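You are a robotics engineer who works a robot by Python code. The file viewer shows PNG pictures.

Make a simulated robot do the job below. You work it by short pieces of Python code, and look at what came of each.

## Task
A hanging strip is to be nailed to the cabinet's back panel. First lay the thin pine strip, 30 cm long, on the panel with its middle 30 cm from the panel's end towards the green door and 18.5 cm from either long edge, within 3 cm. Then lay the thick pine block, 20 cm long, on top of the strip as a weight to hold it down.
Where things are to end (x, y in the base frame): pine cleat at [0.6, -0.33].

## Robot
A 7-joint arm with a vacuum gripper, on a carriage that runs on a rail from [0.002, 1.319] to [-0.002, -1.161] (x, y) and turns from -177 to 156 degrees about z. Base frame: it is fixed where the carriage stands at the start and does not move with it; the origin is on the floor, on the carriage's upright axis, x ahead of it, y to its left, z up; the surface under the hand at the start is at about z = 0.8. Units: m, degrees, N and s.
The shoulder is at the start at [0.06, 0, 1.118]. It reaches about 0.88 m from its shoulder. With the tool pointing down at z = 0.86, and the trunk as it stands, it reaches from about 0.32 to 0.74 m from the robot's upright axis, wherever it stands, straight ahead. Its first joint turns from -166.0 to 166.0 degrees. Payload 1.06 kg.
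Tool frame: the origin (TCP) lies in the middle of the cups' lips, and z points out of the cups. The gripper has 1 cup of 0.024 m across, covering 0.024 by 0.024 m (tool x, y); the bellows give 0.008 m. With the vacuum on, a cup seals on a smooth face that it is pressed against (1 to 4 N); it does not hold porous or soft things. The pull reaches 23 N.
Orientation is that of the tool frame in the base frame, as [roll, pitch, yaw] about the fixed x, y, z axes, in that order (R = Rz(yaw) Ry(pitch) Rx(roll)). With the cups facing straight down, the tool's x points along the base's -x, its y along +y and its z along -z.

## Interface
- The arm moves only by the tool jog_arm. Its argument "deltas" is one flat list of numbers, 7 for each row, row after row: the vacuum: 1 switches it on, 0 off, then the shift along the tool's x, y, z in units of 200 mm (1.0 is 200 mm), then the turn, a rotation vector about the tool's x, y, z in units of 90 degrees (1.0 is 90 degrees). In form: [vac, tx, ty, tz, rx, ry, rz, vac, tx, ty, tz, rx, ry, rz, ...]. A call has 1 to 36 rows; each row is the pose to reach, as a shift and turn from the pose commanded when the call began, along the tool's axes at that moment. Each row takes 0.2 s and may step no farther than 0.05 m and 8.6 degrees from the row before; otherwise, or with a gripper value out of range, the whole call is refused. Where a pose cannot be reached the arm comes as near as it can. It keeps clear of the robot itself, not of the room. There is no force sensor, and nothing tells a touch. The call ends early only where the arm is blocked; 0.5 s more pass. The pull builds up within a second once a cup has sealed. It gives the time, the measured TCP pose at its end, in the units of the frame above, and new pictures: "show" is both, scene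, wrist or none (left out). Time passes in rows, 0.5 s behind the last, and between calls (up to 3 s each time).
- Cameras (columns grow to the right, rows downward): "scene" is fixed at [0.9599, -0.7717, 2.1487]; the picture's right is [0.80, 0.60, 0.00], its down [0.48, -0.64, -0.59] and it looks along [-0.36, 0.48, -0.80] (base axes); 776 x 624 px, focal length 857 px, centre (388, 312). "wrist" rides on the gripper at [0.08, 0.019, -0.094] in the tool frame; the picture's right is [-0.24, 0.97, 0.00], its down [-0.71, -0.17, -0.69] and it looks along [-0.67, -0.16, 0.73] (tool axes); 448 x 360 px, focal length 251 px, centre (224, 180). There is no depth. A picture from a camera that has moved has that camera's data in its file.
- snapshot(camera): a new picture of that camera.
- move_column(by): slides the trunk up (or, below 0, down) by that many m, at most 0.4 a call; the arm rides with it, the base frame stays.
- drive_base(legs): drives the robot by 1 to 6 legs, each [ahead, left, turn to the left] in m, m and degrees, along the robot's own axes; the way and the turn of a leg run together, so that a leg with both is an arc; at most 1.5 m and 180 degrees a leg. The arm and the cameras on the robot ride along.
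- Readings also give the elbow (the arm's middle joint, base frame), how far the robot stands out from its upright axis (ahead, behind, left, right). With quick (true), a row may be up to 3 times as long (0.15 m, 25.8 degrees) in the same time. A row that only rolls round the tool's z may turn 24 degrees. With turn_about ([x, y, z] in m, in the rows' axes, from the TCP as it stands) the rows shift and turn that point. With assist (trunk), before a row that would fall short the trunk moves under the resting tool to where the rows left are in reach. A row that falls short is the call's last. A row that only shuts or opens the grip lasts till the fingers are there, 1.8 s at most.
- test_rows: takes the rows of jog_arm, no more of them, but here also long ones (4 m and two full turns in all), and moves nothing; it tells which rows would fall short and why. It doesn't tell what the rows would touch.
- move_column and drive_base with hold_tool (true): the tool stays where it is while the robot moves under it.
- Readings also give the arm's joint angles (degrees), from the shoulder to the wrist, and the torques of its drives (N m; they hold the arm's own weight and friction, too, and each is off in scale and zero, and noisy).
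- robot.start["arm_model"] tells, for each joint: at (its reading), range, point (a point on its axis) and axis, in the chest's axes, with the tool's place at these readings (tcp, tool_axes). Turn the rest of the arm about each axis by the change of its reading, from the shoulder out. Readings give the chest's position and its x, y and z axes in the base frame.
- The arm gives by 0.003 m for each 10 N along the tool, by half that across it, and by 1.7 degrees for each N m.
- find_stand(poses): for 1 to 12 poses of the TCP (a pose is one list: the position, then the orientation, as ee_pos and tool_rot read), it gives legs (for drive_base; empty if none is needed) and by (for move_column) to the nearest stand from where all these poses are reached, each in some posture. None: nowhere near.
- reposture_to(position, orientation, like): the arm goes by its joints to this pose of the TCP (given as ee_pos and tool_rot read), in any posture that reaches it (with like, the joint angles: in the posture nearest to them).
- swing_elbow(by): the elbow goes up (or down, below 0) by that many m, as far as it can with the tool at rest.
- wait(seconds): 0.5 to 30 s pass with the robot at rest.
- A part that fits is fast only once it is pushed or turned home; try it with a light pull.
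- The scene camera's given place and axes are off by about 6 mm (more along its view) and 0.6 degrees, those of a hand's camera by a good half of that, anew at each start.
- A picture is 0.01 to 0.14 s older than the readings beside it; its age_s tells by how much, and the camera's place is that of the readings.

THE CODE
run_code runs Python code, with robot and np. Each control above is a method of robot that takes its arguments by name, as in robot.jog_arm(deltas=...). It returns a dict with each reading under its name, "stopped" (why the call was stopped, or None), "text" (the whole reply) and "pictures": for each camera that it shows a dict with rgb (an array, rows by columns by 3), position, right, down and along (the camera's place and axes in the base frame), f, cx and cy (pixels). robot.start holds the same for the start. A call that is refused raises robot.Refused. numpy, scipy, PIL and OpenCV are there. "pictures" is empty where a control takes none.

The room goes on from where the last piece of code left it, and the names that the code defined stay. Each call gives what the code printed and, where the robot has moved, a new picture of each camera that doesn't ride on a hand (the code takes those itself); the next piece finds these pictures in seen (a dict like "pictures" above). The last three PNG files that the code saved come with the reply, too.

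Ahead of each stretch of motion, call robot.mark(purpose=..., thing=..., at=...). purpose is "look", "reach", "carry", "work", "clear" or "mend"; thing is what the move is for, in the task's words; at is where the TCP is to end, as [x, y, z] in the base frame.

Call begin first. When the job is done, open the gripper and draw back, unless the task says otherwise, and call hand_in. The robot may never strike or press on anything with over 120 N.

Request:
begin()

```text
The code runs in /workdir/runs/start0.
clock: 0.0
ee_pos: [0.376, 0.0839, 1.3251]
tool_rot: [180.0, 0.0, -180.0]
joint angles: [-2.8, -9.0, 10.4, 93.1, 1.6, 95.7, 13.2]
joint torques: [0.1, -6.56, -0.07, -9.71, -0.03, 0.01, -0.03]
elbow: [0.0438, 0.0064, 1.4488]
trunk travel left (down, up): [-0.525, 0.065]
robot x, y, heading: [-0.0019, 0.0002, -0.0]
stands out: [0.422, 0.223, 1.53, 1.371]
chest position: [0.0002, -0.0008, 1.1177]
chest axes: [[1.0, 0.0, 0.0], [0.0, 1.0, 0.0], [0.0, 0.0, 1.0]]
at 0 s; pictures: scene
```

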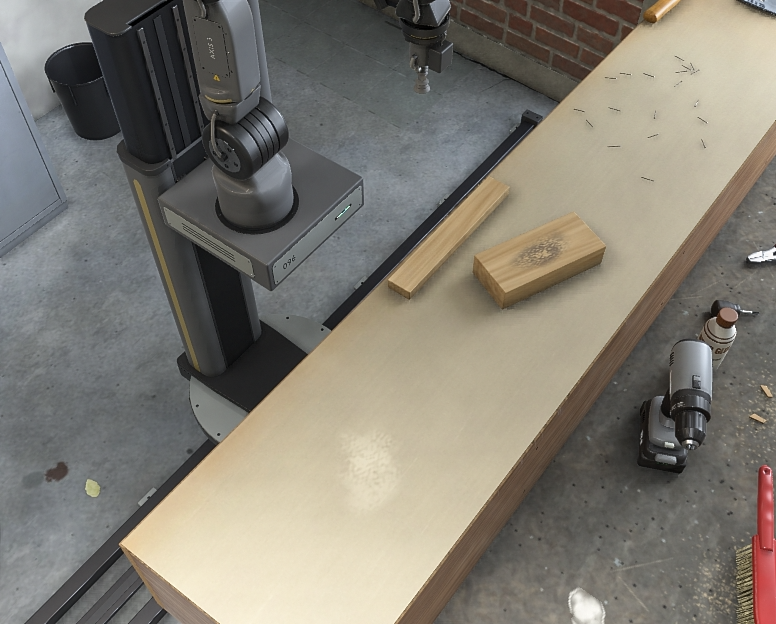

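```python
import numpy as np
from PIL import Image
print(robot.start.keys())
for k,v in robot.start.items():
    if k not in('pictures',): print(k, v)
p=robot.start['pictures']
for c in p:
    print(c,{k:v for k,v in p[c].items() if k!='rgb'})
r=robot.snapshot(camera='wrist')
print(r['text'])
w=r['pictures']['wrist']
print({k:v for k,v in w.items() if k!='rgb'})
Image.fromarray(w['rgb']).resize((1344,1080),Image.LANCZOS).save('w0.png')
s=p['scene']
Image.fromarray(s['rgb']).crop((370,150,630,330)).resize((1560,1080),Image.LANCZOS).save('s0.png')
```

```text
dict_keys(['stopped', 'text', 'clock', 'ee_pos', 'tool_rot', 'joint angles', 'joint torques', 'elbow', 'trunk travel left (down, up)', 'robot x, y, heading', 'stands out', 'chest position', 'chest axes', 'pictures', 'arm_model'])
stopped None
text clock: 0.0
ee_pos: [0.376, 0.0839, 1.3251]
tool_rot: [180.0, 0.0, -180.0]
joint angles: [-2.8, -9.0, 10.4, 93.1, 1.6, 95.7, 13.2]
joint torques: [0.1, -6.56, -0.07, -9.71, -0.03, 0.01, -0.03]
elbow: [0.0438, 0.0064, 1.4488]
trunk travel left (down, up): [-0.525, 0.065]
robot x, y, heading: [-0.0019, 0.0002, -0.0]
stands out: [0.422, 0.223, 1.53, 1.371]
chest position: [0.0002, -0.0008, 1.1177]
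chest axes: [[1.0, 0.0, 0.0], [0.0, 1.0, 0.0], [0.0, 0.0, 1.0]]
clock 0.0
ee_pos [0.376, 0.0839, 1.3251]
tool_rot [180.0, 0.0, -180.0]
joint angles [-2.8, -9.0, 10.4, 93.1, 1.6, 95.7, 13.2]
joint torques [0.1, -6.56, -0.07, -9.71, -0.03, 0.01, -0.03]
elbow [0.0438, 0.0064, 1.4488]
trunk travel left (down, up) [-0.525, 0.065]
robot x, y, heading [-0.0019, 0.0002, -0.0]
stands out [0.422, 0.223, 1.53, 1.371]
chest position [0.0002, -0.0008, 1.1177]
chest axes [[1.0, 0.0, 0.0], [0.0, 1.0, 0.0], [0.0, 0.0, 1.0]]
arm_model {'at': [-2.76, -8.99, 10.39, 93.1, 1.62, 95.75, 13.19], 'range': [[-164.0, 164.0], [-84.0, 118.0], [-147.0, 147.0], [2.0, 147.0], [-164.0, 164.0], [-115.0, 115.0], [-172.0, 172.0]], 'point': [[0.06, 0.0, -0.1637], [0.06, 0.0, 0.0], [0.0445, -0.0007, 0.0982], [0.0438, 0.0059, 0.333], [0.1478, 0.0313, 0.3809], [0.3768, 0.085, 0.4046], [0.3768, 0.085, 0.3346]], 'axis': [[0.0, 0.0, -1.0], [-0.0481, 0.9988, 0.0], [-0.1561, -0.0075, 0.9877], [-0.2253, 0.9739, -0.0282], [0.9687, 0.227, 0.1001], [-0.2281, 0.9736, 0.0], [-0.0001, 0.0, -1.0]], 'slides': [False, False, False, False, False, False, False], 'tcp': [0.3768, 0.085, 0.2066], 'tool_axes': [[-1.0, 0.0, 0.0001], [0.0, 1.0, 0.0], [-0.0001, 0.0, -1.0]]}
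scene {'position': array([ 0.9599, -0.7717,  2.1487]), 'right': array([0.8019, 0.5974, 0.    ]), 'down': array([ 0.4804, -0.6448, -0.5945]), 'along': array([-0.3552,  0.4768, -0.8041]), 'f': 857.2, 'cx': 388.0, 'cy': 312.0, 'age_s': 0.043}
wrist {'position': array([0.2948, 0.104 , 1.4177]), 'right': array([0.2354, 0.972 , 0.001 ]), 'down': array([ 0.7076, -0.172 ,  0.6854]), 'along': array([ 0.6663, -0.1606, -0.7282]), 'f': 251.1, 'cx': 224.0, 'cy': 180.0, 'age_s': 0.022}
taken
{'position': array([0.2948, 0.104 , 1.4177]), 'right': array([0.2354, 0.972 , 0.001 ]), 'down': array([ 0.7076, -0.172 ,  0.6854]), 'along': array([ 0.6663, -0.1606, -0.7282]), 'f': 251.1, 'cx': 224.0, 'cy': 180.0, 'age_s': 0.022}
at 0 s; pictures: w0.png, s0.png
```

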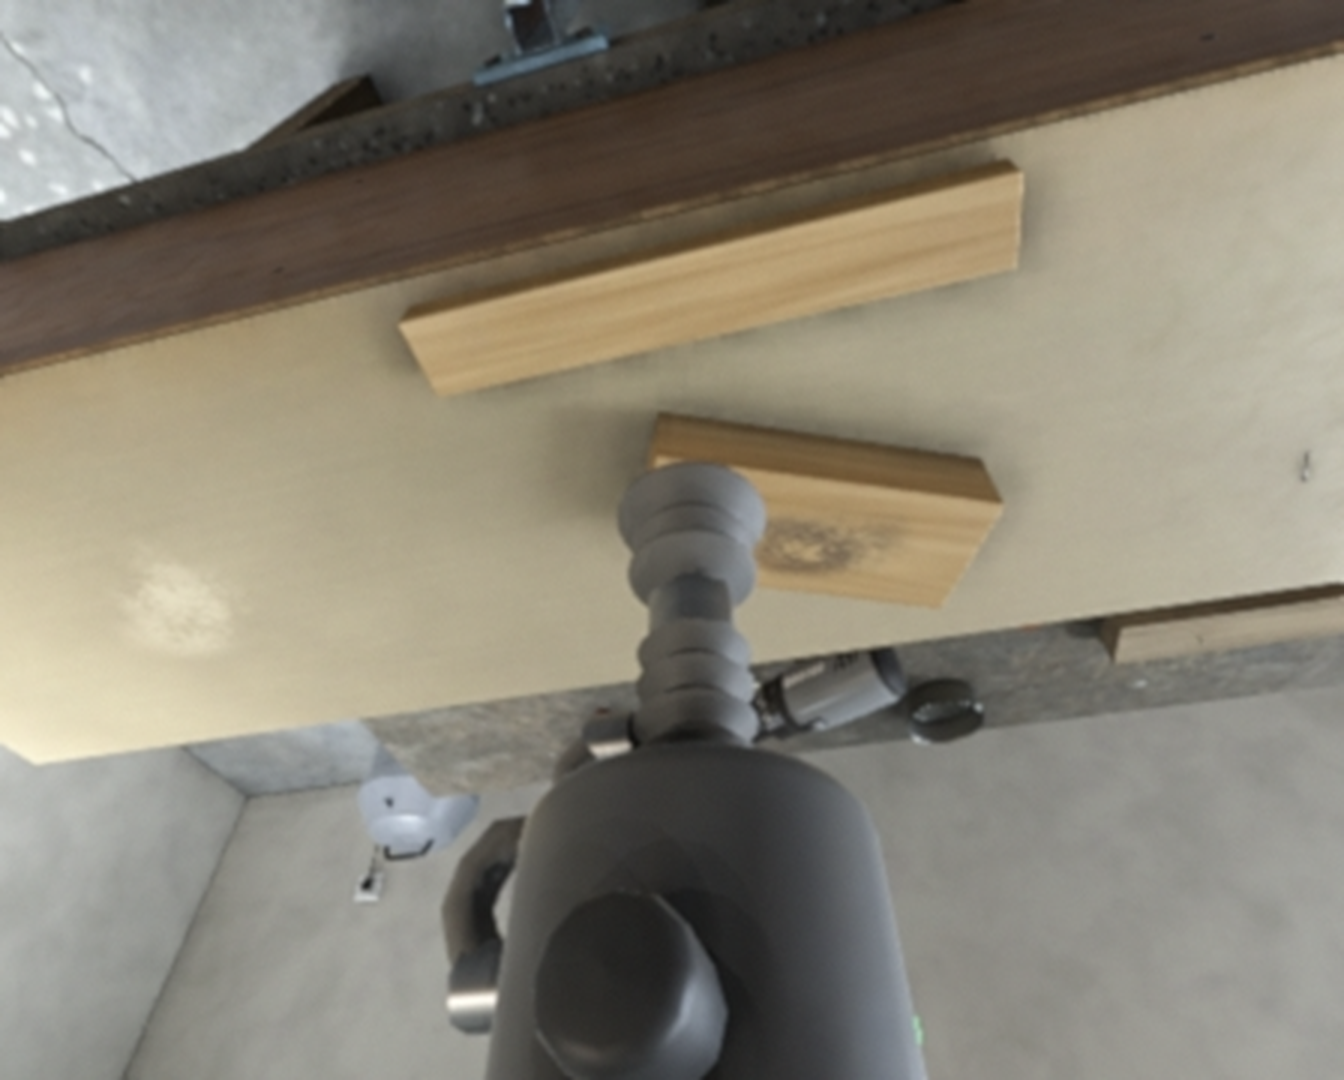

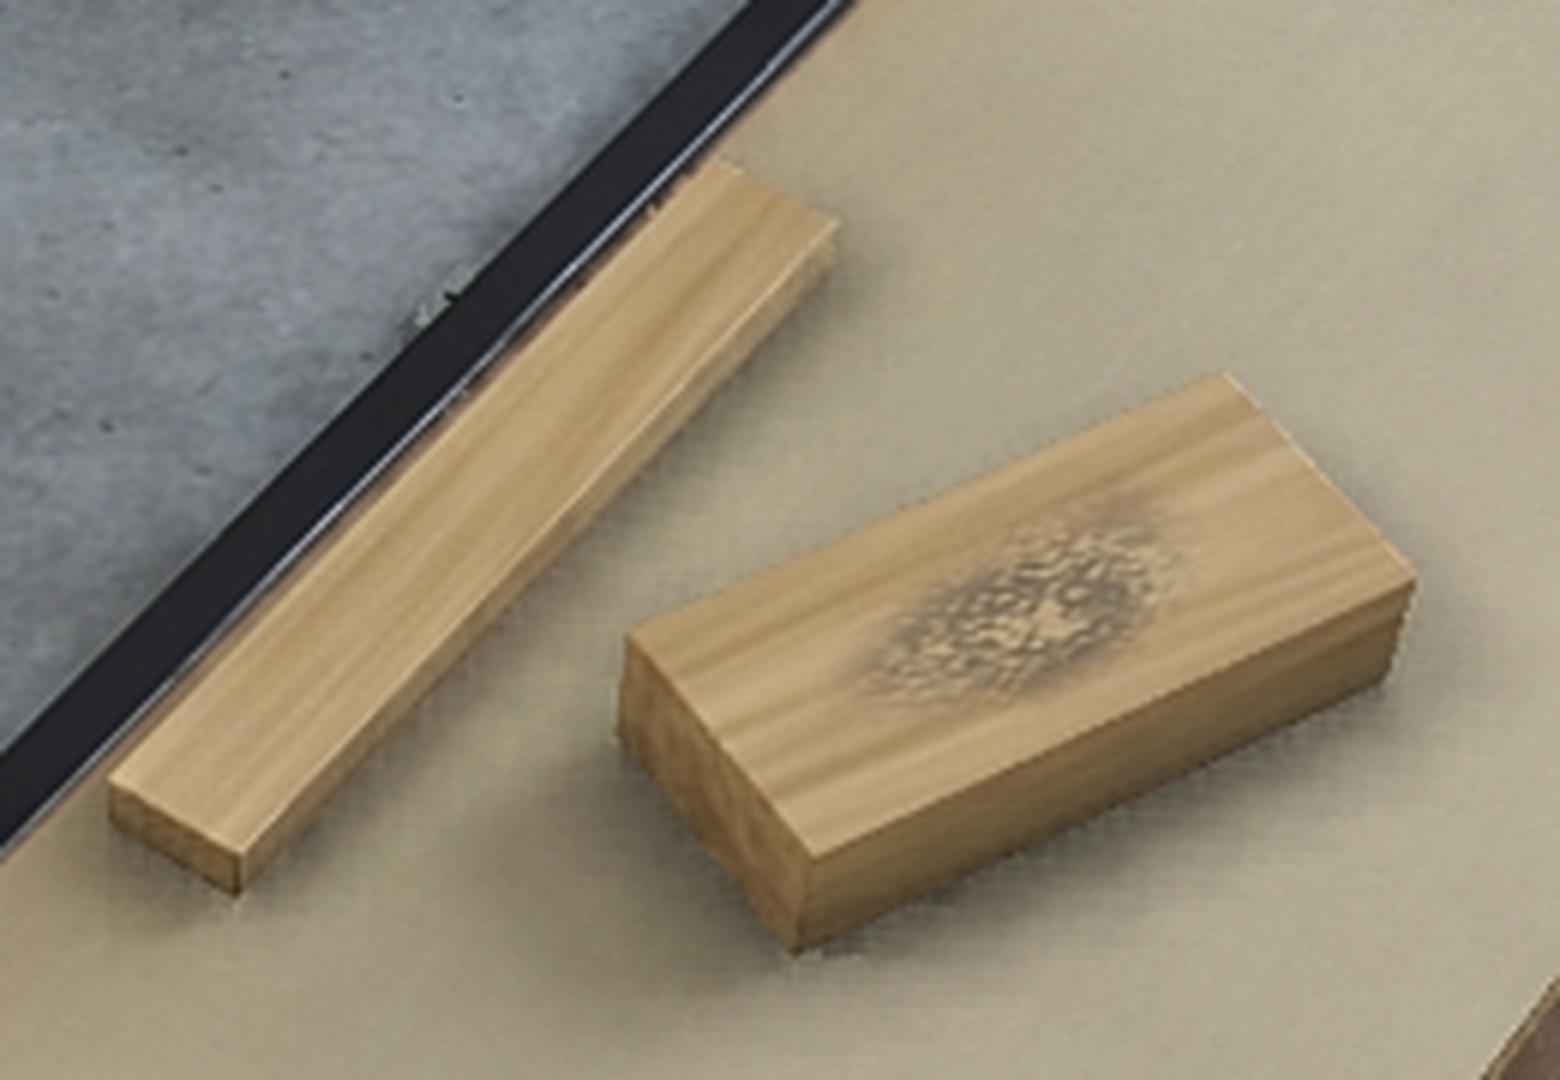

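```python
def ray(c,u,v):
    d=np.array(c['along'])+np.array(c['right'])*(u-c['cx'])/c['f']+np.array(c['down'])*(v-c['cy'])/c['f']
    return np.array(c['position']),d/np.linalg.norm(d)
def onz(c,u,v,z):
    o,d=ray(c,u,v); return o+d*(z-o[2])/d[2]
def tri(*rs):
    A=np.zeros((3,3));b=np.zeros(3)
    for o,d in rs:
        M=np.eye(3)-np.outer(d,d);A+=M;b+=M@o
    x=np.linalg.solve(A,b)
    return x,[np.linalg.norm((np.eye(3)-np.outer(d,d))@(x-o)) for o,d in rs]
def proj(c,P):
    q=np.array(P)-np.array(c['position']);z=q@np.array(c['along'])
    return np.array([c['cx']+c['f']*(q@np.array(c['right']))/z,c['cy']+c['f']*(q@np.array(c['down']))/z])
S=lambda x,y:(370+x/6,150+y/6)
W=lambda x,y:(x/3,y/3)
s0=s;w0=w
pairs={'sA':((108,778),(400,325)),'sB':((240,852),(442,394)),'sC':((838,222),(1018,266)),'sD':((722,160),(1023,172)),
'bA':((628,637),(648,462)),'bD':((1226,371),(1002,503)),'bC':((1415,577),(941,606)),'bA_':((618,735),(660,413))}
np.set_printoptions(precision=4,suppress=True)
T={}
for k,(a,b) in pairs.items():
    T[k],e=tri(ray(s,*S(*a)),ray(w,*W(*b)));print(k,T[k],np.round(e,4))
print(np.linalg.norm(T['sA']-T['sD']),np.linalg.norm(T['sB']-T['sC']),np.linalg.norm(T['sA']-T['sB']),np.linalg.norm(T['bA']-T['bD']),np.linalg.norm(T['bC']-T['bD']))
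Image.fromarray(s['rgb']).resize((1552,1248),Image.LANCZOS).save('s1.png')
```

```text
sA [ 0.4408 -0.0745  1.0614] [0.0003 0.0003]
sB [ 0.484  -0.0725  1.0601] [0.0008 0.0008]
sC [0.4854 0.2313 1.0544] [0.0024 0.0024]
sD [0.4424 0.2328 1.052 ] [0.0008 0.0008]
bA [0.5366 0.0319 1.0873] [0.0004 0.0004]
bD [0.6162 0.222  1.0821] [0.0027 0.0027]
bC [0.6963 0.1858 1.084 ] [0.0043 0.0043]
bA_ [0.536  0.0371 1.0407] [0.0018 0.0018]
0.30739525324638767 0.3038606863377055 0.04327506996709818 0.20615890287291833 0.08796882314408729
at 0 s; pictures: s1.png
```

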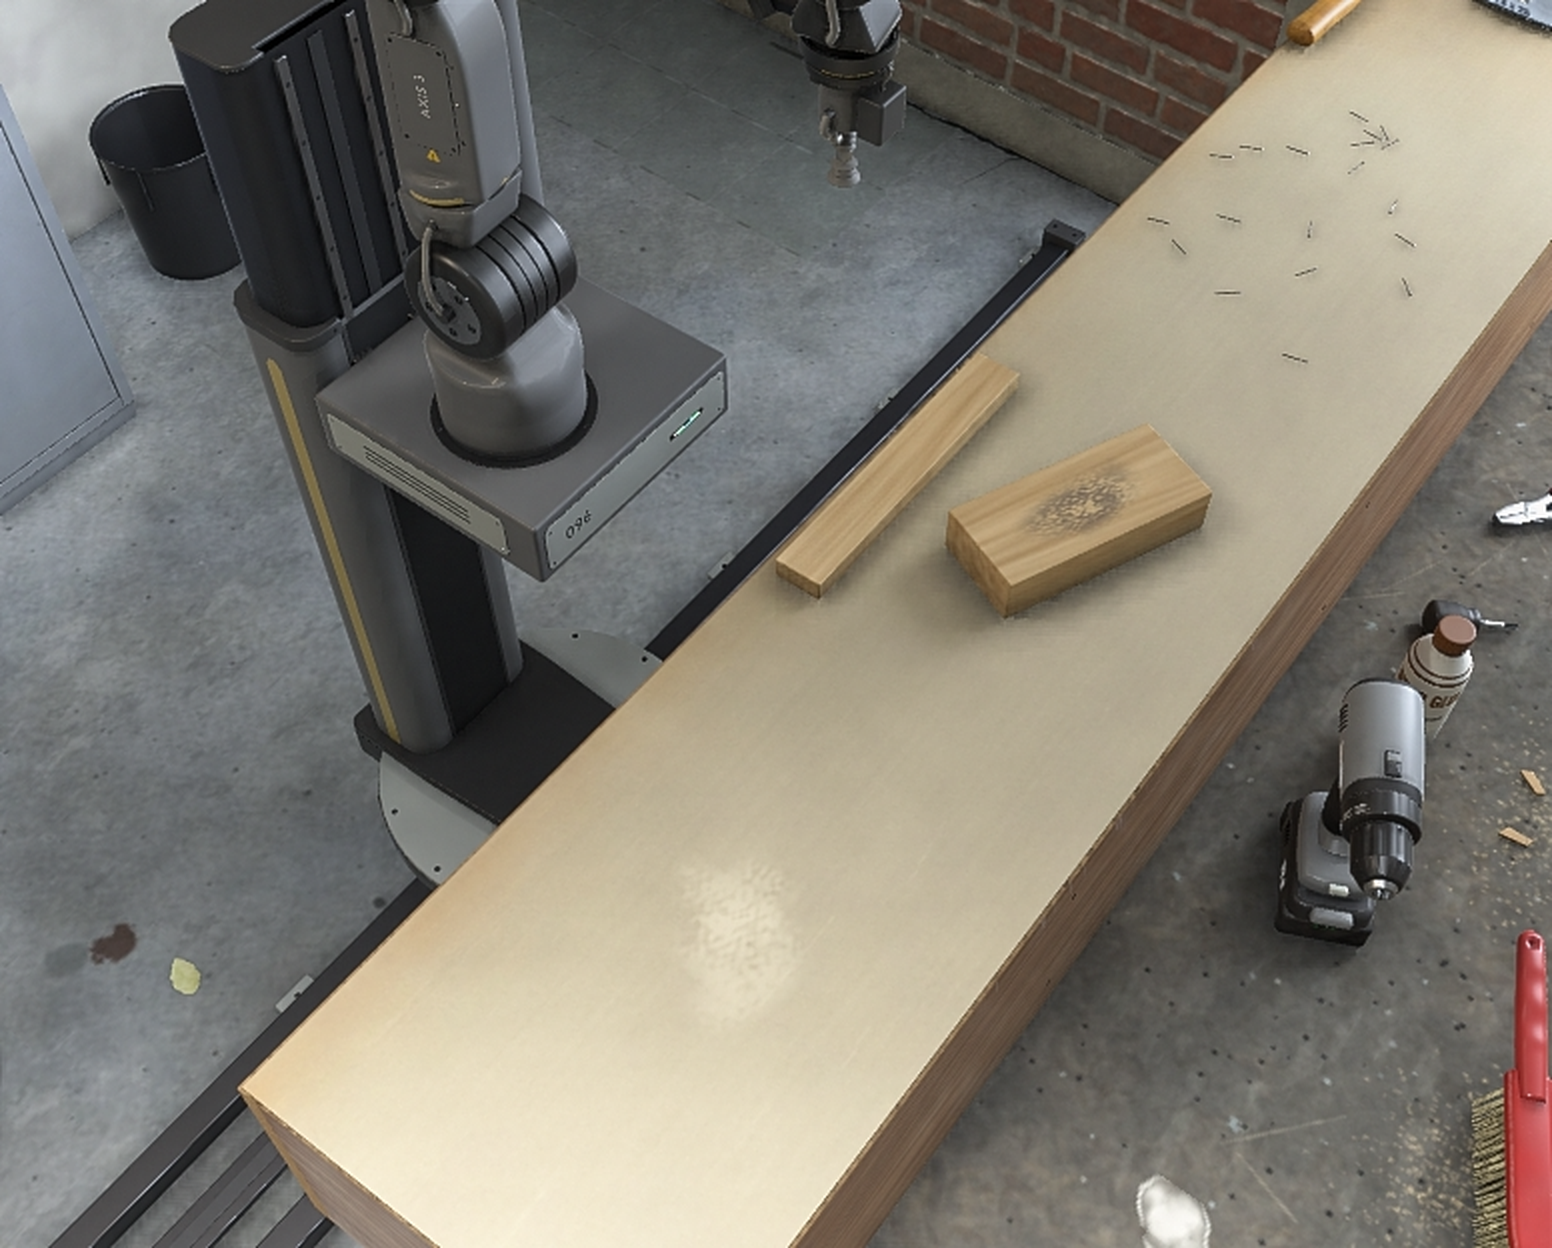

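```python
for z in (1.035,1.04,1.045):
    print('z',z)
    for n,(u,v) in {'corner':(241,1088),'near1':(662,662),'near2':(1117,205),'end':(440,1247),'far1':(790,1247),'far2':(1240,655),'far3':(1551,243),'patch':(738,940)}.items():
        print(n,onz(s,u/2,v/2,z))
    for n,(u,v) in {'wn1':(0,378),'wn2':(1343,52),'wfarcorner':(38,764),'wfar':(1343,582),'wpatch':(178,605)}.items():
        print(n,onz(w,u/3,v/3,z))
print(tri(ray(s,369,470),ray(w,178/3,605/3)))
for k,(x,y) in {'A':(628,637),'B':(815,857),'C':(1415,577),'D':(1226,371),'p0':(850,690),'p1':(1190,520),'pc':(1020,605)}.items():
    print(k,onz(s,*S(x,y),1.085),onz(s,*S(x,y),1.09))
import cv2
def ortho(c,z,x0,x1,y0,y1,res=0.0005):
    xs=np.arange(x1,x0,-res);ys=np.arange(y1,y0,-res)
    X,Y=np.meshgrid(xs,ys,indexing='ij')
    Q=np.stack([X,Y,np.full_like(X,z)],-1)-np.array(c['position'])
    zz=Q@np.array(c['along'])
    u=c['cx']+c['f']*(Q@np.array(c['right']))/zz;v=c['cy']+c['f']*(Q@np.array(c['down']))/zz
    return cv2.remap(c['rgb'],(u-0.5).astype(np.float32),(v-0.5).astype(np.float32),cv2.INTER_CUBIC)
Image.fromarray(ortho(s,1.087,0.48,0.75,-0.05,0.27,0.00025)).save('o1.png')
Image.fromarray(ortho(s,1.04,0.3,0.9,-0.75,0.4,0.001)).save('o2.png')
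```

```text
z 1.035
corner [ 0.4112 -0.638   1.035 ]
near1 [ 0.4177 -0.1956  1.035 ]
near2 [0.4306 0.5016 1.035 ]
end [ 0.5911 -0.6348  1.035 ]
far1 [ 0.7699 -0.5016  1.035 ]
far2 [0.7829 0.085  1.035 ]
far3 [0.7951 0.7036 1.035 ]
patch [ 0.6132 -0.3515  1.035 ]
wn1 [ 0.4276 -0.3286  1.035 ]
wn2 [0.4312 0.3708 1.035 ]
wfarcorner [ 0.7892 -0.6464  1.035 ]
wfar [0.8032 0.4903 1.035 ]
wpatch [ 0.6222 -0.3605  1.035 ]
z 1.04
corner [ 0.4137 -0.6386  1.04  ]
near1 [ 0.4202 -0.1982  1.04  ]
near2 [0.433  0.4959 1.04  ]
end [ 0.5928 -0.6354  1.04  ]
far1 [ 0.7707 -0.5029  1.04  ]
far2 [0.7837 0.0812 1.04  ]
far3 [0.7958 0.697  1.04  ]
patch [ 0.6148 -0.3534  1.04  ]
wn1 [ 0.4259 -0.3229  1.04  ]
wn2 [0.4295 0.3673 1.04  ]
wfarcorner [ 0.7828 -0.6365  1.04  ]
wfar [0.7966 0.4853 1.04  ]
wpatch [ 0.6179 -0.3544  1.04  ]
z 1.045
corner [ 0.4161 -0.6392  1.045 ]
near1 [ 0.4226 -0.2007  1.045 ]
near2 [0.4353 0.4902 1.045 ]
end [ 0.5944 -0.636   1.045 ]
far1 [ 0.7716 -0.5041  1.045 ]
far2 [0.7845 0.0773 1.045 ]
far3 [0.7965 0.6903 1.045 ]
patch [ 0.6163 -0.3553  1.045 ]
wn1 [ 0.4241 -0.3173  1.045 ]
wn2 [0.4277 0.3638 1.045 ]
wfarcorner [ 0.7763 -0.6267  1.045 ]
wfar [0.7899 0.4802 1.045 ]
wpatch [ 0.6137 -0.3484  1.045 ]
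(array([ 0.616 , -0.3534,  1.0414]), [np.float64(0.0009830817856726235), np.float64(0.0009830817856725444)])
A [0.5354 0.0333 1.085 ] [0.5374 0.0295 1.09  ]
B [ 0.6159 -0.0005  1.085 ] [ 0.6176 -0.0041  1.09  ]
C [0.6958 0.1794 1.085 ] [0.697  0.1749 1.09  ]
D [0.6167 0.2158 1.085 ] [0.6183 0.2112 1.09  ]
p0 [0.5934 0.0533 1.085 ] [0.5951 0.0494 1.09  ]
p1 [0.6363 0.1608 1.085 ] [0.6378 0.1565 1.09  ]
pc [0.6146 0.1064 1.085 ] [0.6162 0.1022 1.09  ]
at 0 s; pictures: o1.png, o2.png
```

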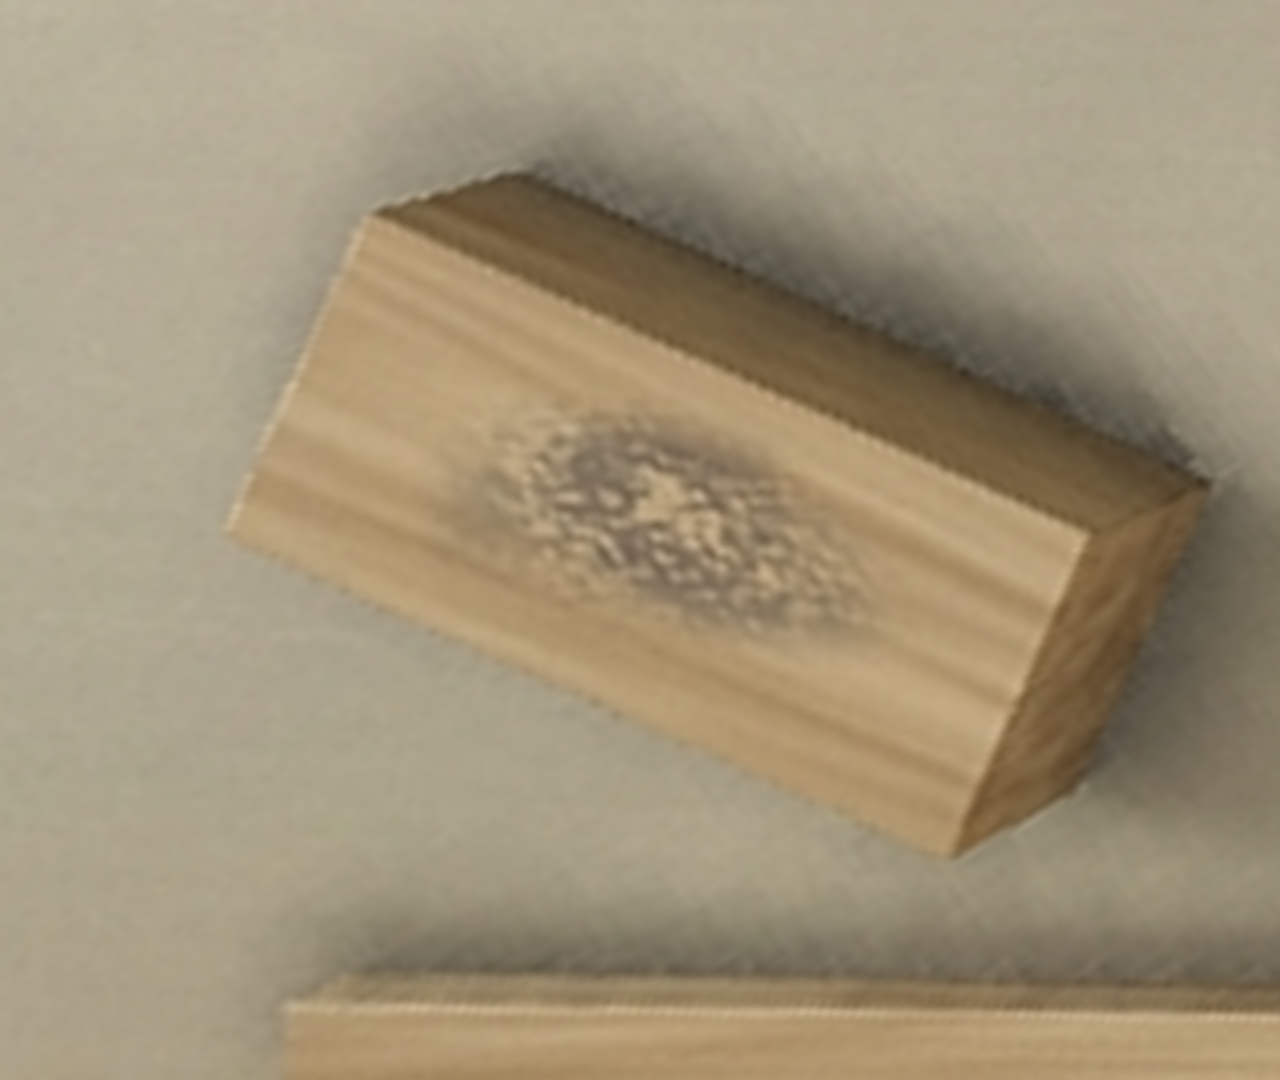

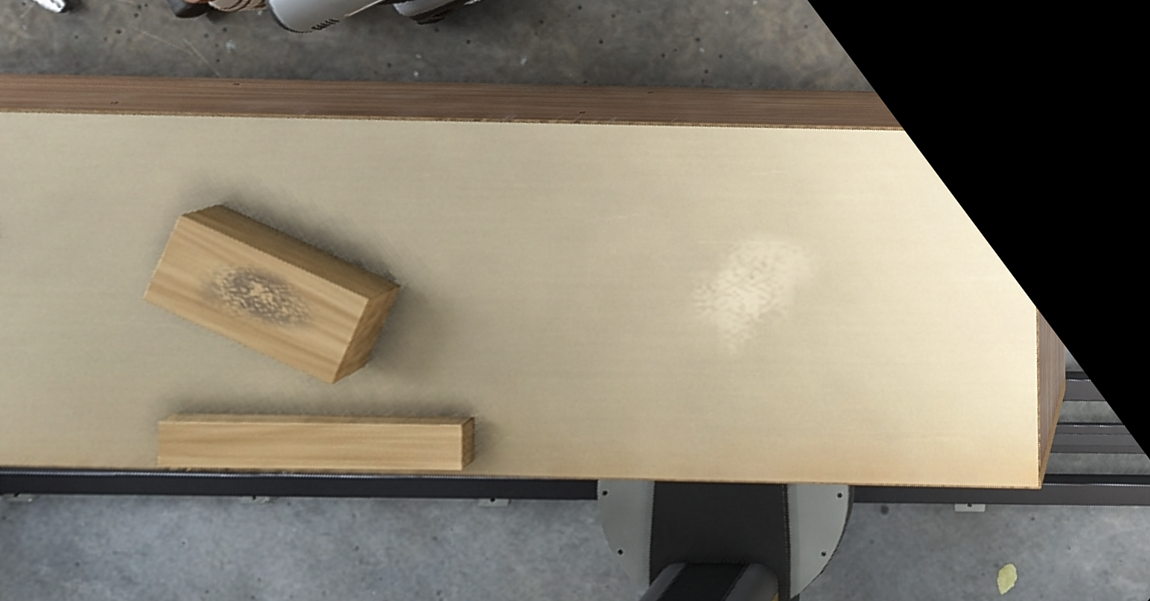

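```python
from scipy.spatial.transform import Rotation as Rot
from PIL import ImageDraw
cmd_p=np.array(robot.start['ee_pos']);cmd_R=Rot.from_euler('xyz',robot.start['tool_rot'],degrees=True)
R0=Rot.from_euler('xyz',[180,0,180],degrees=True)
def Ryaw(a): return Rot.from_euler('z',a,degrees=True)*R0
def rows(poses):
    out=[]
    for vac,P,yaw in poses:
        t=cmd_R.inv().apply(np.array(P)-cmd_p)/0.2
        rv=np.degrees((cmd_R.inv()*Ryaw(yaw)).as_rotvec())/90
        out+=[float(vac),*map(float,t),*map(float,rv)]
    return out
route=[(0,[0.463,0.079,1.12],0),(0,[0.463,0.079,1.052],0),(0,[0.463,0.079,1.12],0),(0,[0.52,-0.2,1.12],0),(0,[0.6,-0.333,1.11],0),(0,[0.6,-0.333,1.052],0),(0,[0.6,-0.333,1.13],0),(0,[0.616,0.107,1.15],-24),(0,[0.616,0.107,1.08],-24),(0,[0.616,0.107,1.15],-24),(0,[0.6,-0.333,1.15],0),(0,[0.6,-0.333,1.10],0),(0,[0.57,-0.30,1.2],0)]
r=robot.test_rows(deltas=rows(route));print(r['text'])
def ring(c,P,R,rad=0.012):
    return [proj(c,np.array(P)+R.apply([rad*np.cos(a),rad*np.sin(a),0])) for a in np.linspace(0,2*np.pi,40)]
def crop(c,box,k,polys=()):
    im=Image.fromarray(c['rgb']).crop(box).resize(((box[2]-box[0])*k,(box[3]-box[1])*k),Image.BICUBIC)
    d=ImageDraw.Draw(im)
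    for pl in polys: d.line([((u-box[0])*k,(v-box[1])*k) for u,v in pl],fill=(255,0,0),width=1)
    return im
crop(s,(390,50,460,110),12,[ring(s,cmd_p,cmd_R)]).save('a.png')
crop(w,(190,140,280,220),10,[ring(w,cmd_p,cmd_R)]).save('b.png')
```

```text
every row is in reach
at 0 s; pictures: scene, a.png, b.png
```

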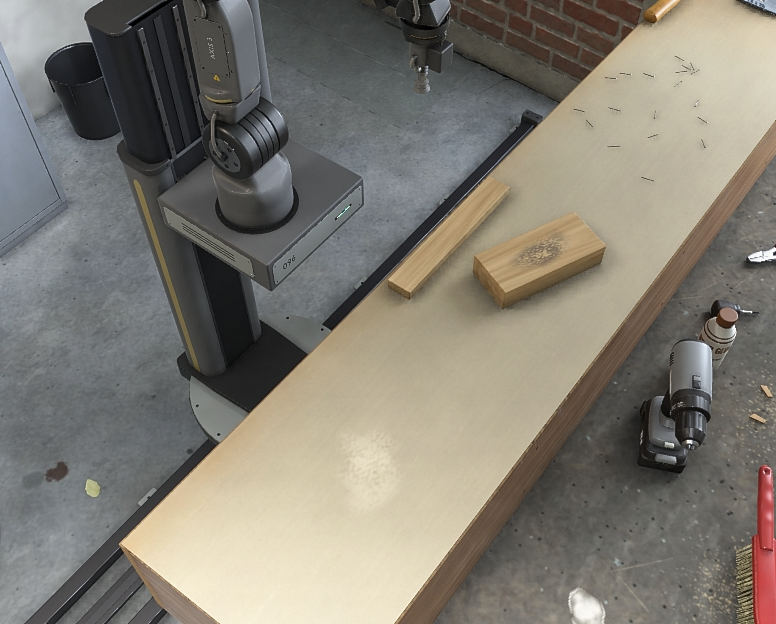

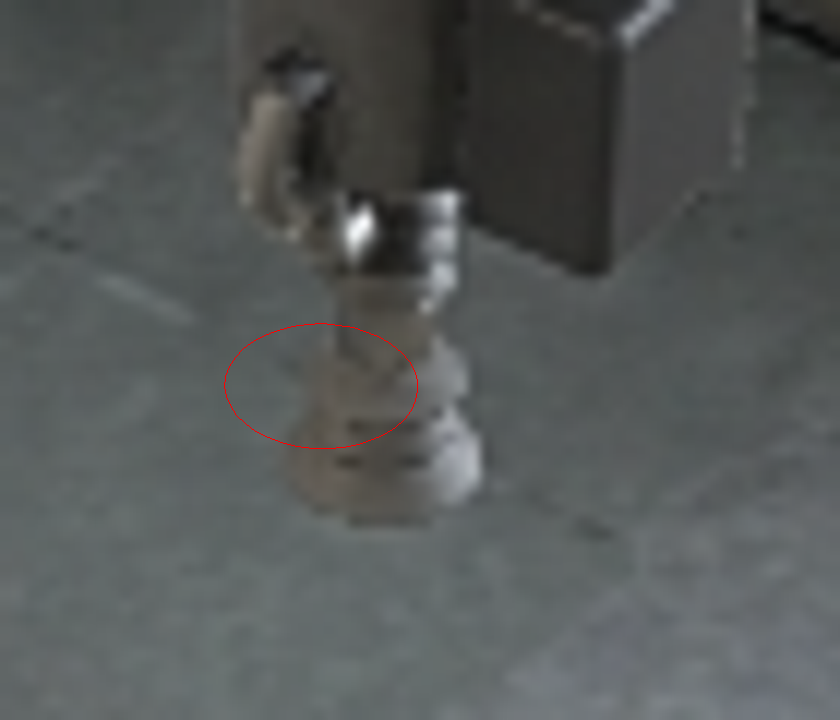

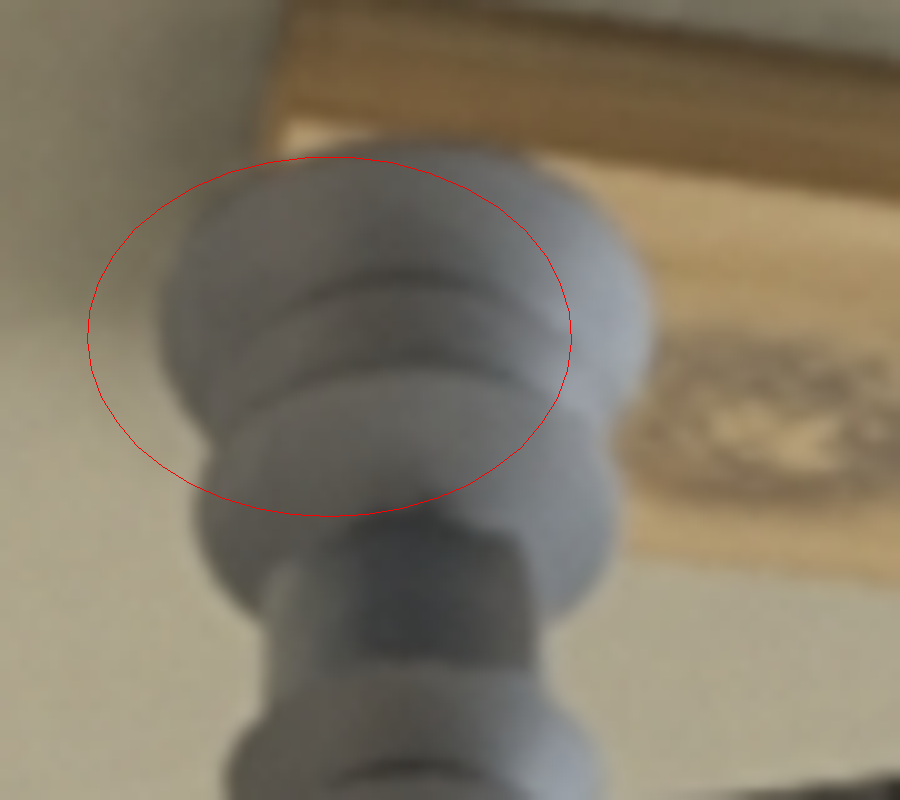

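```python
from scipy.optimize import least_squares
def adj(c,dp,dr):
    # dp, dr in the camera's own axes
    M=np.array([c['right'],c['down'],c['along']]).T
    U,_,Vt=np.linalg.svd(M);M=U@Vt
    M2=M@Rot.from_rotvec(dr).as_matrix()
    o=dict(c);o['position']=np.array(c['position'])+M@dp;o['right'],o['down'],o['along']=M2.T
    return o
def box(cx,cy,a,L,Wd,z0,H):
    a=np.radians(a);u=np.array([-np.sin(a),np.cos(a),0]);v=np.array([np.cos(a),np.sin(a),0]);c=np.array([cx,cy,z0])
    o={}
    for n,(i,j) in {'A':(-1,-1),'B':(-1,1),'C':(1,1),'D':(1,-1)}.items():
        o[n+'_']=c+i*u*L/2+j*v*Wd/2;o[n]=o[n+'_']+[0,0,H]
    return o
obs=[]  # (cam kind, cam, name, uv, sigma)
for n,xy in {'sA':(108,778),'sB':(240,852),'sC':(838,222),'sD':(722,160),'sB_':(238,895),'sA_':(110,818),'bA':(628,637),'bB':(815,857),'bC':(1415,577),'bD':(1226,371),'bB_':(797,952),'bA_':(618,735),'bC_':(1388,678)}.items():
    obs.append(('s',s0,n,S(*xy),0.6))
for n,xy in {'sA':(400,325),'sB':(442,394),'sC':(1018,266),'sD':(1023,172),'sA_':(408,311),'sD_':(1006,160),'bD':(1002,503),'bC':(941,606),'bA_':(660,413),'bD_':(981,458)}.items():
    obs.append(('w',w0,n,W(*xy),0.7))
obs.append(('w',w0,'bA',(190+283/10,140+120/10),0.7))
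tcp0=np.array(robot.start['ee_pos'])
obs.append(('s',s0,tcp0,(390+385/12,50+461/12),0.7))
obs.append(('w',w0,tcp0,(190+407/10,140+320/10),0.7))
lines=[('s',s0,'near',(241/2,1088/2)),('s',s0,'near',(331,331)),('s',s0,'near',(558.5,102.5)),('s',s0,'end',(241/2,1088/2)),('s',s0,'end',(220,623.5)),('s',s0,'far',(395,623.5)),('s',s0,'far',(620,327.5)),('s',s0,'far',(775.5,121.5)),
('w',w0,'near',(0,126)),('w',w0,'near',(1343/3,52/3)),('w',w0,'far',(38/3,764/3)),('w',w0,'end',(38/3,764/3)),('w',w0,'far',(1343/3,194))]
names=['zp','sx','sy','sa','sW','sH','bx','by','ba','bW','bH','xn','xf','ye','pa','sL','bL']
x0=np.r_[np.zeros(12),1.04,0.463,0.079,0,0.044,0.018,0.616,0.107,-24,0.089,0.045,0.42,0.79,-0.635,0,0.3,0.2]
def unpack(x):
    q=dict(zip(names,x[12:]))
    pts={'s'+k:v for k,v in box(q['sx'],q['sy'],q['sa'],q['sL'],q['sW'],q['zp'],q['sH']).items()}
    pts.update({'b'+k:v for k,v in box(q['bx'],q['by'],q['ba'],q['bL'],q['bW'],q['zp'],q['bH']).items()})
    return q,pts
def cam(x,k,c): return adj(c,x[0:3],x[3:6]) if k=='s' else adj(c,x[6:9],x[9:12])
def res(x):
    q,pts=unpack(x);o=[]
    for k,c,n,uv,sg in obs:
        P=pts[n] if isinstance(n,str) else (n(q) if callable(n) else n)
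        o+=list((proj(cam(x,k,c),P)-uv)/sg)
    a=np.radians(q['pa']);ex=np.array([np.cos(a),np.sin(a),0]);ey=np.array([-np.sin(a),np.cos(a),0])
    for k,c,n,uv in lines:
        cc=cam(x,k,c)
        if n=='end': P1=ey*q['ye']+ex*0.45;P2=P1+ex*0.3
        else: P1=ex*q['xn' if n=='near' else 'xf']+ey*(-0.1);P2=P1+ey*0.3
        p1=proj(cc,P1+[0,0,q['zp']]);p2=proj(cc,P2+[0,0,q['zp']]);d=(p2-p1)/np.linalg.norm(p2-p1);e=np.array(uv)-p1
        o.append((d[0]*e[1]-d[1]*e[0])/1.0)
    o+=list(x[0:3]/[0.005,0.005,0.01])+list(x[3:6]/np.radians(0.5))+list(x[6:9]/[0.003,0.003,0.005])+list(x[9:12]/np.radians(0.3))
    o+=[(q['sL']-0.3)/0.002,(q['bL']-0.2)/0.002]
    return np.array(o)
def fit():
    global X
    f=least_squares(res,x0,x_scale='jac');X=f.x
    C=np.linalg.inv(f.jac.T@f.jac);sd=np.sqrt(np.diag(C))
    print('cams',X[0:3],np.degrees(X[3:6]),X[6:9],np.degrees(X[9:12]))
    for n,v,e in zip(names,X[12:],sd[12:]):print(n,round(v,4),'+-',round(e,4))
    print('rms',np.sqrt(np.mean(f.fun**2)),np.round(f.fun,1))
fit()
```

```text
cams [ 0.0006  0.0001 -0.0069] [ 0.2877 -0.2421 -0.5999] [-0.0028  0.0012 -0.0045] [-0.1488 -0.4815 -0.0285]
zp 1.0537 +- 0.0018
sx 0.4571 +- 0.0012
sy 0.0727 +- 0.001
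sa 0.1224 +- 0.2475
sW 0.043 +- 0.0007
sH 0.0173 +- 0.0009
bx 0.6087 +- 0.0016
by 0.1066 +- 0.0014
ba -23.2325 +- 0.2924
bW 0.0877 +- 0.0009
bH 0.0418 +- 0.0009
xn 0.4211 +- 0.0014
xf 0.7758 +- 0.0024
ye -0.6358 +- 0.0039
pa -0.3912 +- 0.2224
sL 0.2992 +- 0.0014
bL 0.1989 +- 0.001
rms 0.769324329376788 [ 0.7  0.3 -0.4  0.8  0.2 -0.4 -1.5 -0.6 -0.2 -0.2  0.1  0.2  0.7 -0.5
 -0.5  0.3  0.9 -0.  -0.5  0.3 -0.3  0.6 -0.  -0.4 -0.2 -0.7  0.6 -0.2
 -1.3  0.7 -0.9  0.1 -0.4  0.6  1.  -1.1  1.7  0.2  0.2  0.1 -0.4 -0.6
 -1.  -0.   0.   0.2  0.7  0.3  0.2 -0.3 -0.2  0.   0.8 -0.8 -1.3  2.8
 -2.4 -1.   0.5  0.7 -0.   0.7 -0.1 -1.   0.5  0.1  0.  -0.7  0.6 -0.5
 -1.2 -0.9  0.4 -0.9 -0.5 -1.6 -0.1 -0.4 -0.6]
at 0 s; pictures: none, as the robot has not moved
```

```python
from scipy.interpolate import CubicSpline
cmd_yaw=0.0
def go(poses,show='both'):
    global cmd_p,cmd_R,cmd_yaw,last
    r=robot.jog_arm(deltas=rows(poses),show=show)
    cmd_p=np.array(poses[-1][1],float);cmd_yaw=poses[-1][2];cmd_R=Ryaw(cmd_yaw)
    last=r;print(r['text']);print('cmd',cmd_p,cmd_yaw,'stopped',r['stopped'])
    return r
def bez(ctrl,n,vac,yaw1=None,yawspan=(0,1)):
    # smooth curve from the commanded pose over control points, eased at both ends
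    from math import comb
    C=np.array([cmd_p]+list(ctrl),float);m=len(C)-1
    t=np.linspace(0,1,600);B=sum(comb(m,i)*(t**i*(1-t)**(m-i))[:,None]*C[i] for i in range(m+1))
    L=np.r_[0,np.cumsum(np.linalg.norm(np.diff(B,axis=0),axis=1))]
    out=[];y1=cmd_yaw if yaw1 is None else yaw1
    for k in range(1,n+1):
        u=k/n;e=0.5-0.5*np.cos(np.pi*u)
        P=[np.interp(e*L[-1],L,B[:,j]) for j in range(3)]
        g=np.clip((e-yawspan[0])/(yawspan[1]-yawspan[0]),0,1);g=g*g*(3-2*g)
        out.append((vac,P,cmd_yaw+(y1-cmd_yaw)*g))
    return out
robot.mark(purpose='reach',thing='thin pine strip',at=[0.458,0.073,1.066])
r=go(bez([[0.458,0.073,1.25],[0.458,0.073,1.115]],9,0))
w1=r['pictures']['wrist'];s1=r['pictures']['scene'];tcp1=np.array(r['ee_pos'])
Image.fromarray(w1['rgb']).resize((1344,1080),Image.LANCZOS).save('w1.png')
crop(s1,(370,130,630,330),6).save('s1.png')
```

```text
clock: 2.2
ee_pos: [0.4592, 0.0742, 1.1147]
tool_rot: [180.0, 0.0, -180.0]
joint angles: [-2.1, 7.8, 9.1, 110.2, -1.4, 62.1, 11.8]
joint torques: [0.4, -12.27, 0.37, -9.08, 0.03, -0.05, -0.07]
elbow: [0.138, 0.0103, 1.4398]
joints allow a turn about the tool's z of: [160.0, -190.0]
trunk travel left (down, up): [-0.525, 0.065]
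robot x, y, heading: [-0.0019, 0.0002, -0.0]
stands out: [0.507, 0.223, 1.53, 1.371]
chest position: [0.0002, -0.0008, 1.1177]
chest axes: [[1.0, 0.0, 0.0], [0.0, 1.0, 0.0], [0.0, 0.0, 1.0]]
cmd [0.458 0.073 1.115] 0.0 stopped None
at 2 s; pictures: scene, w1.png, s1.png
```

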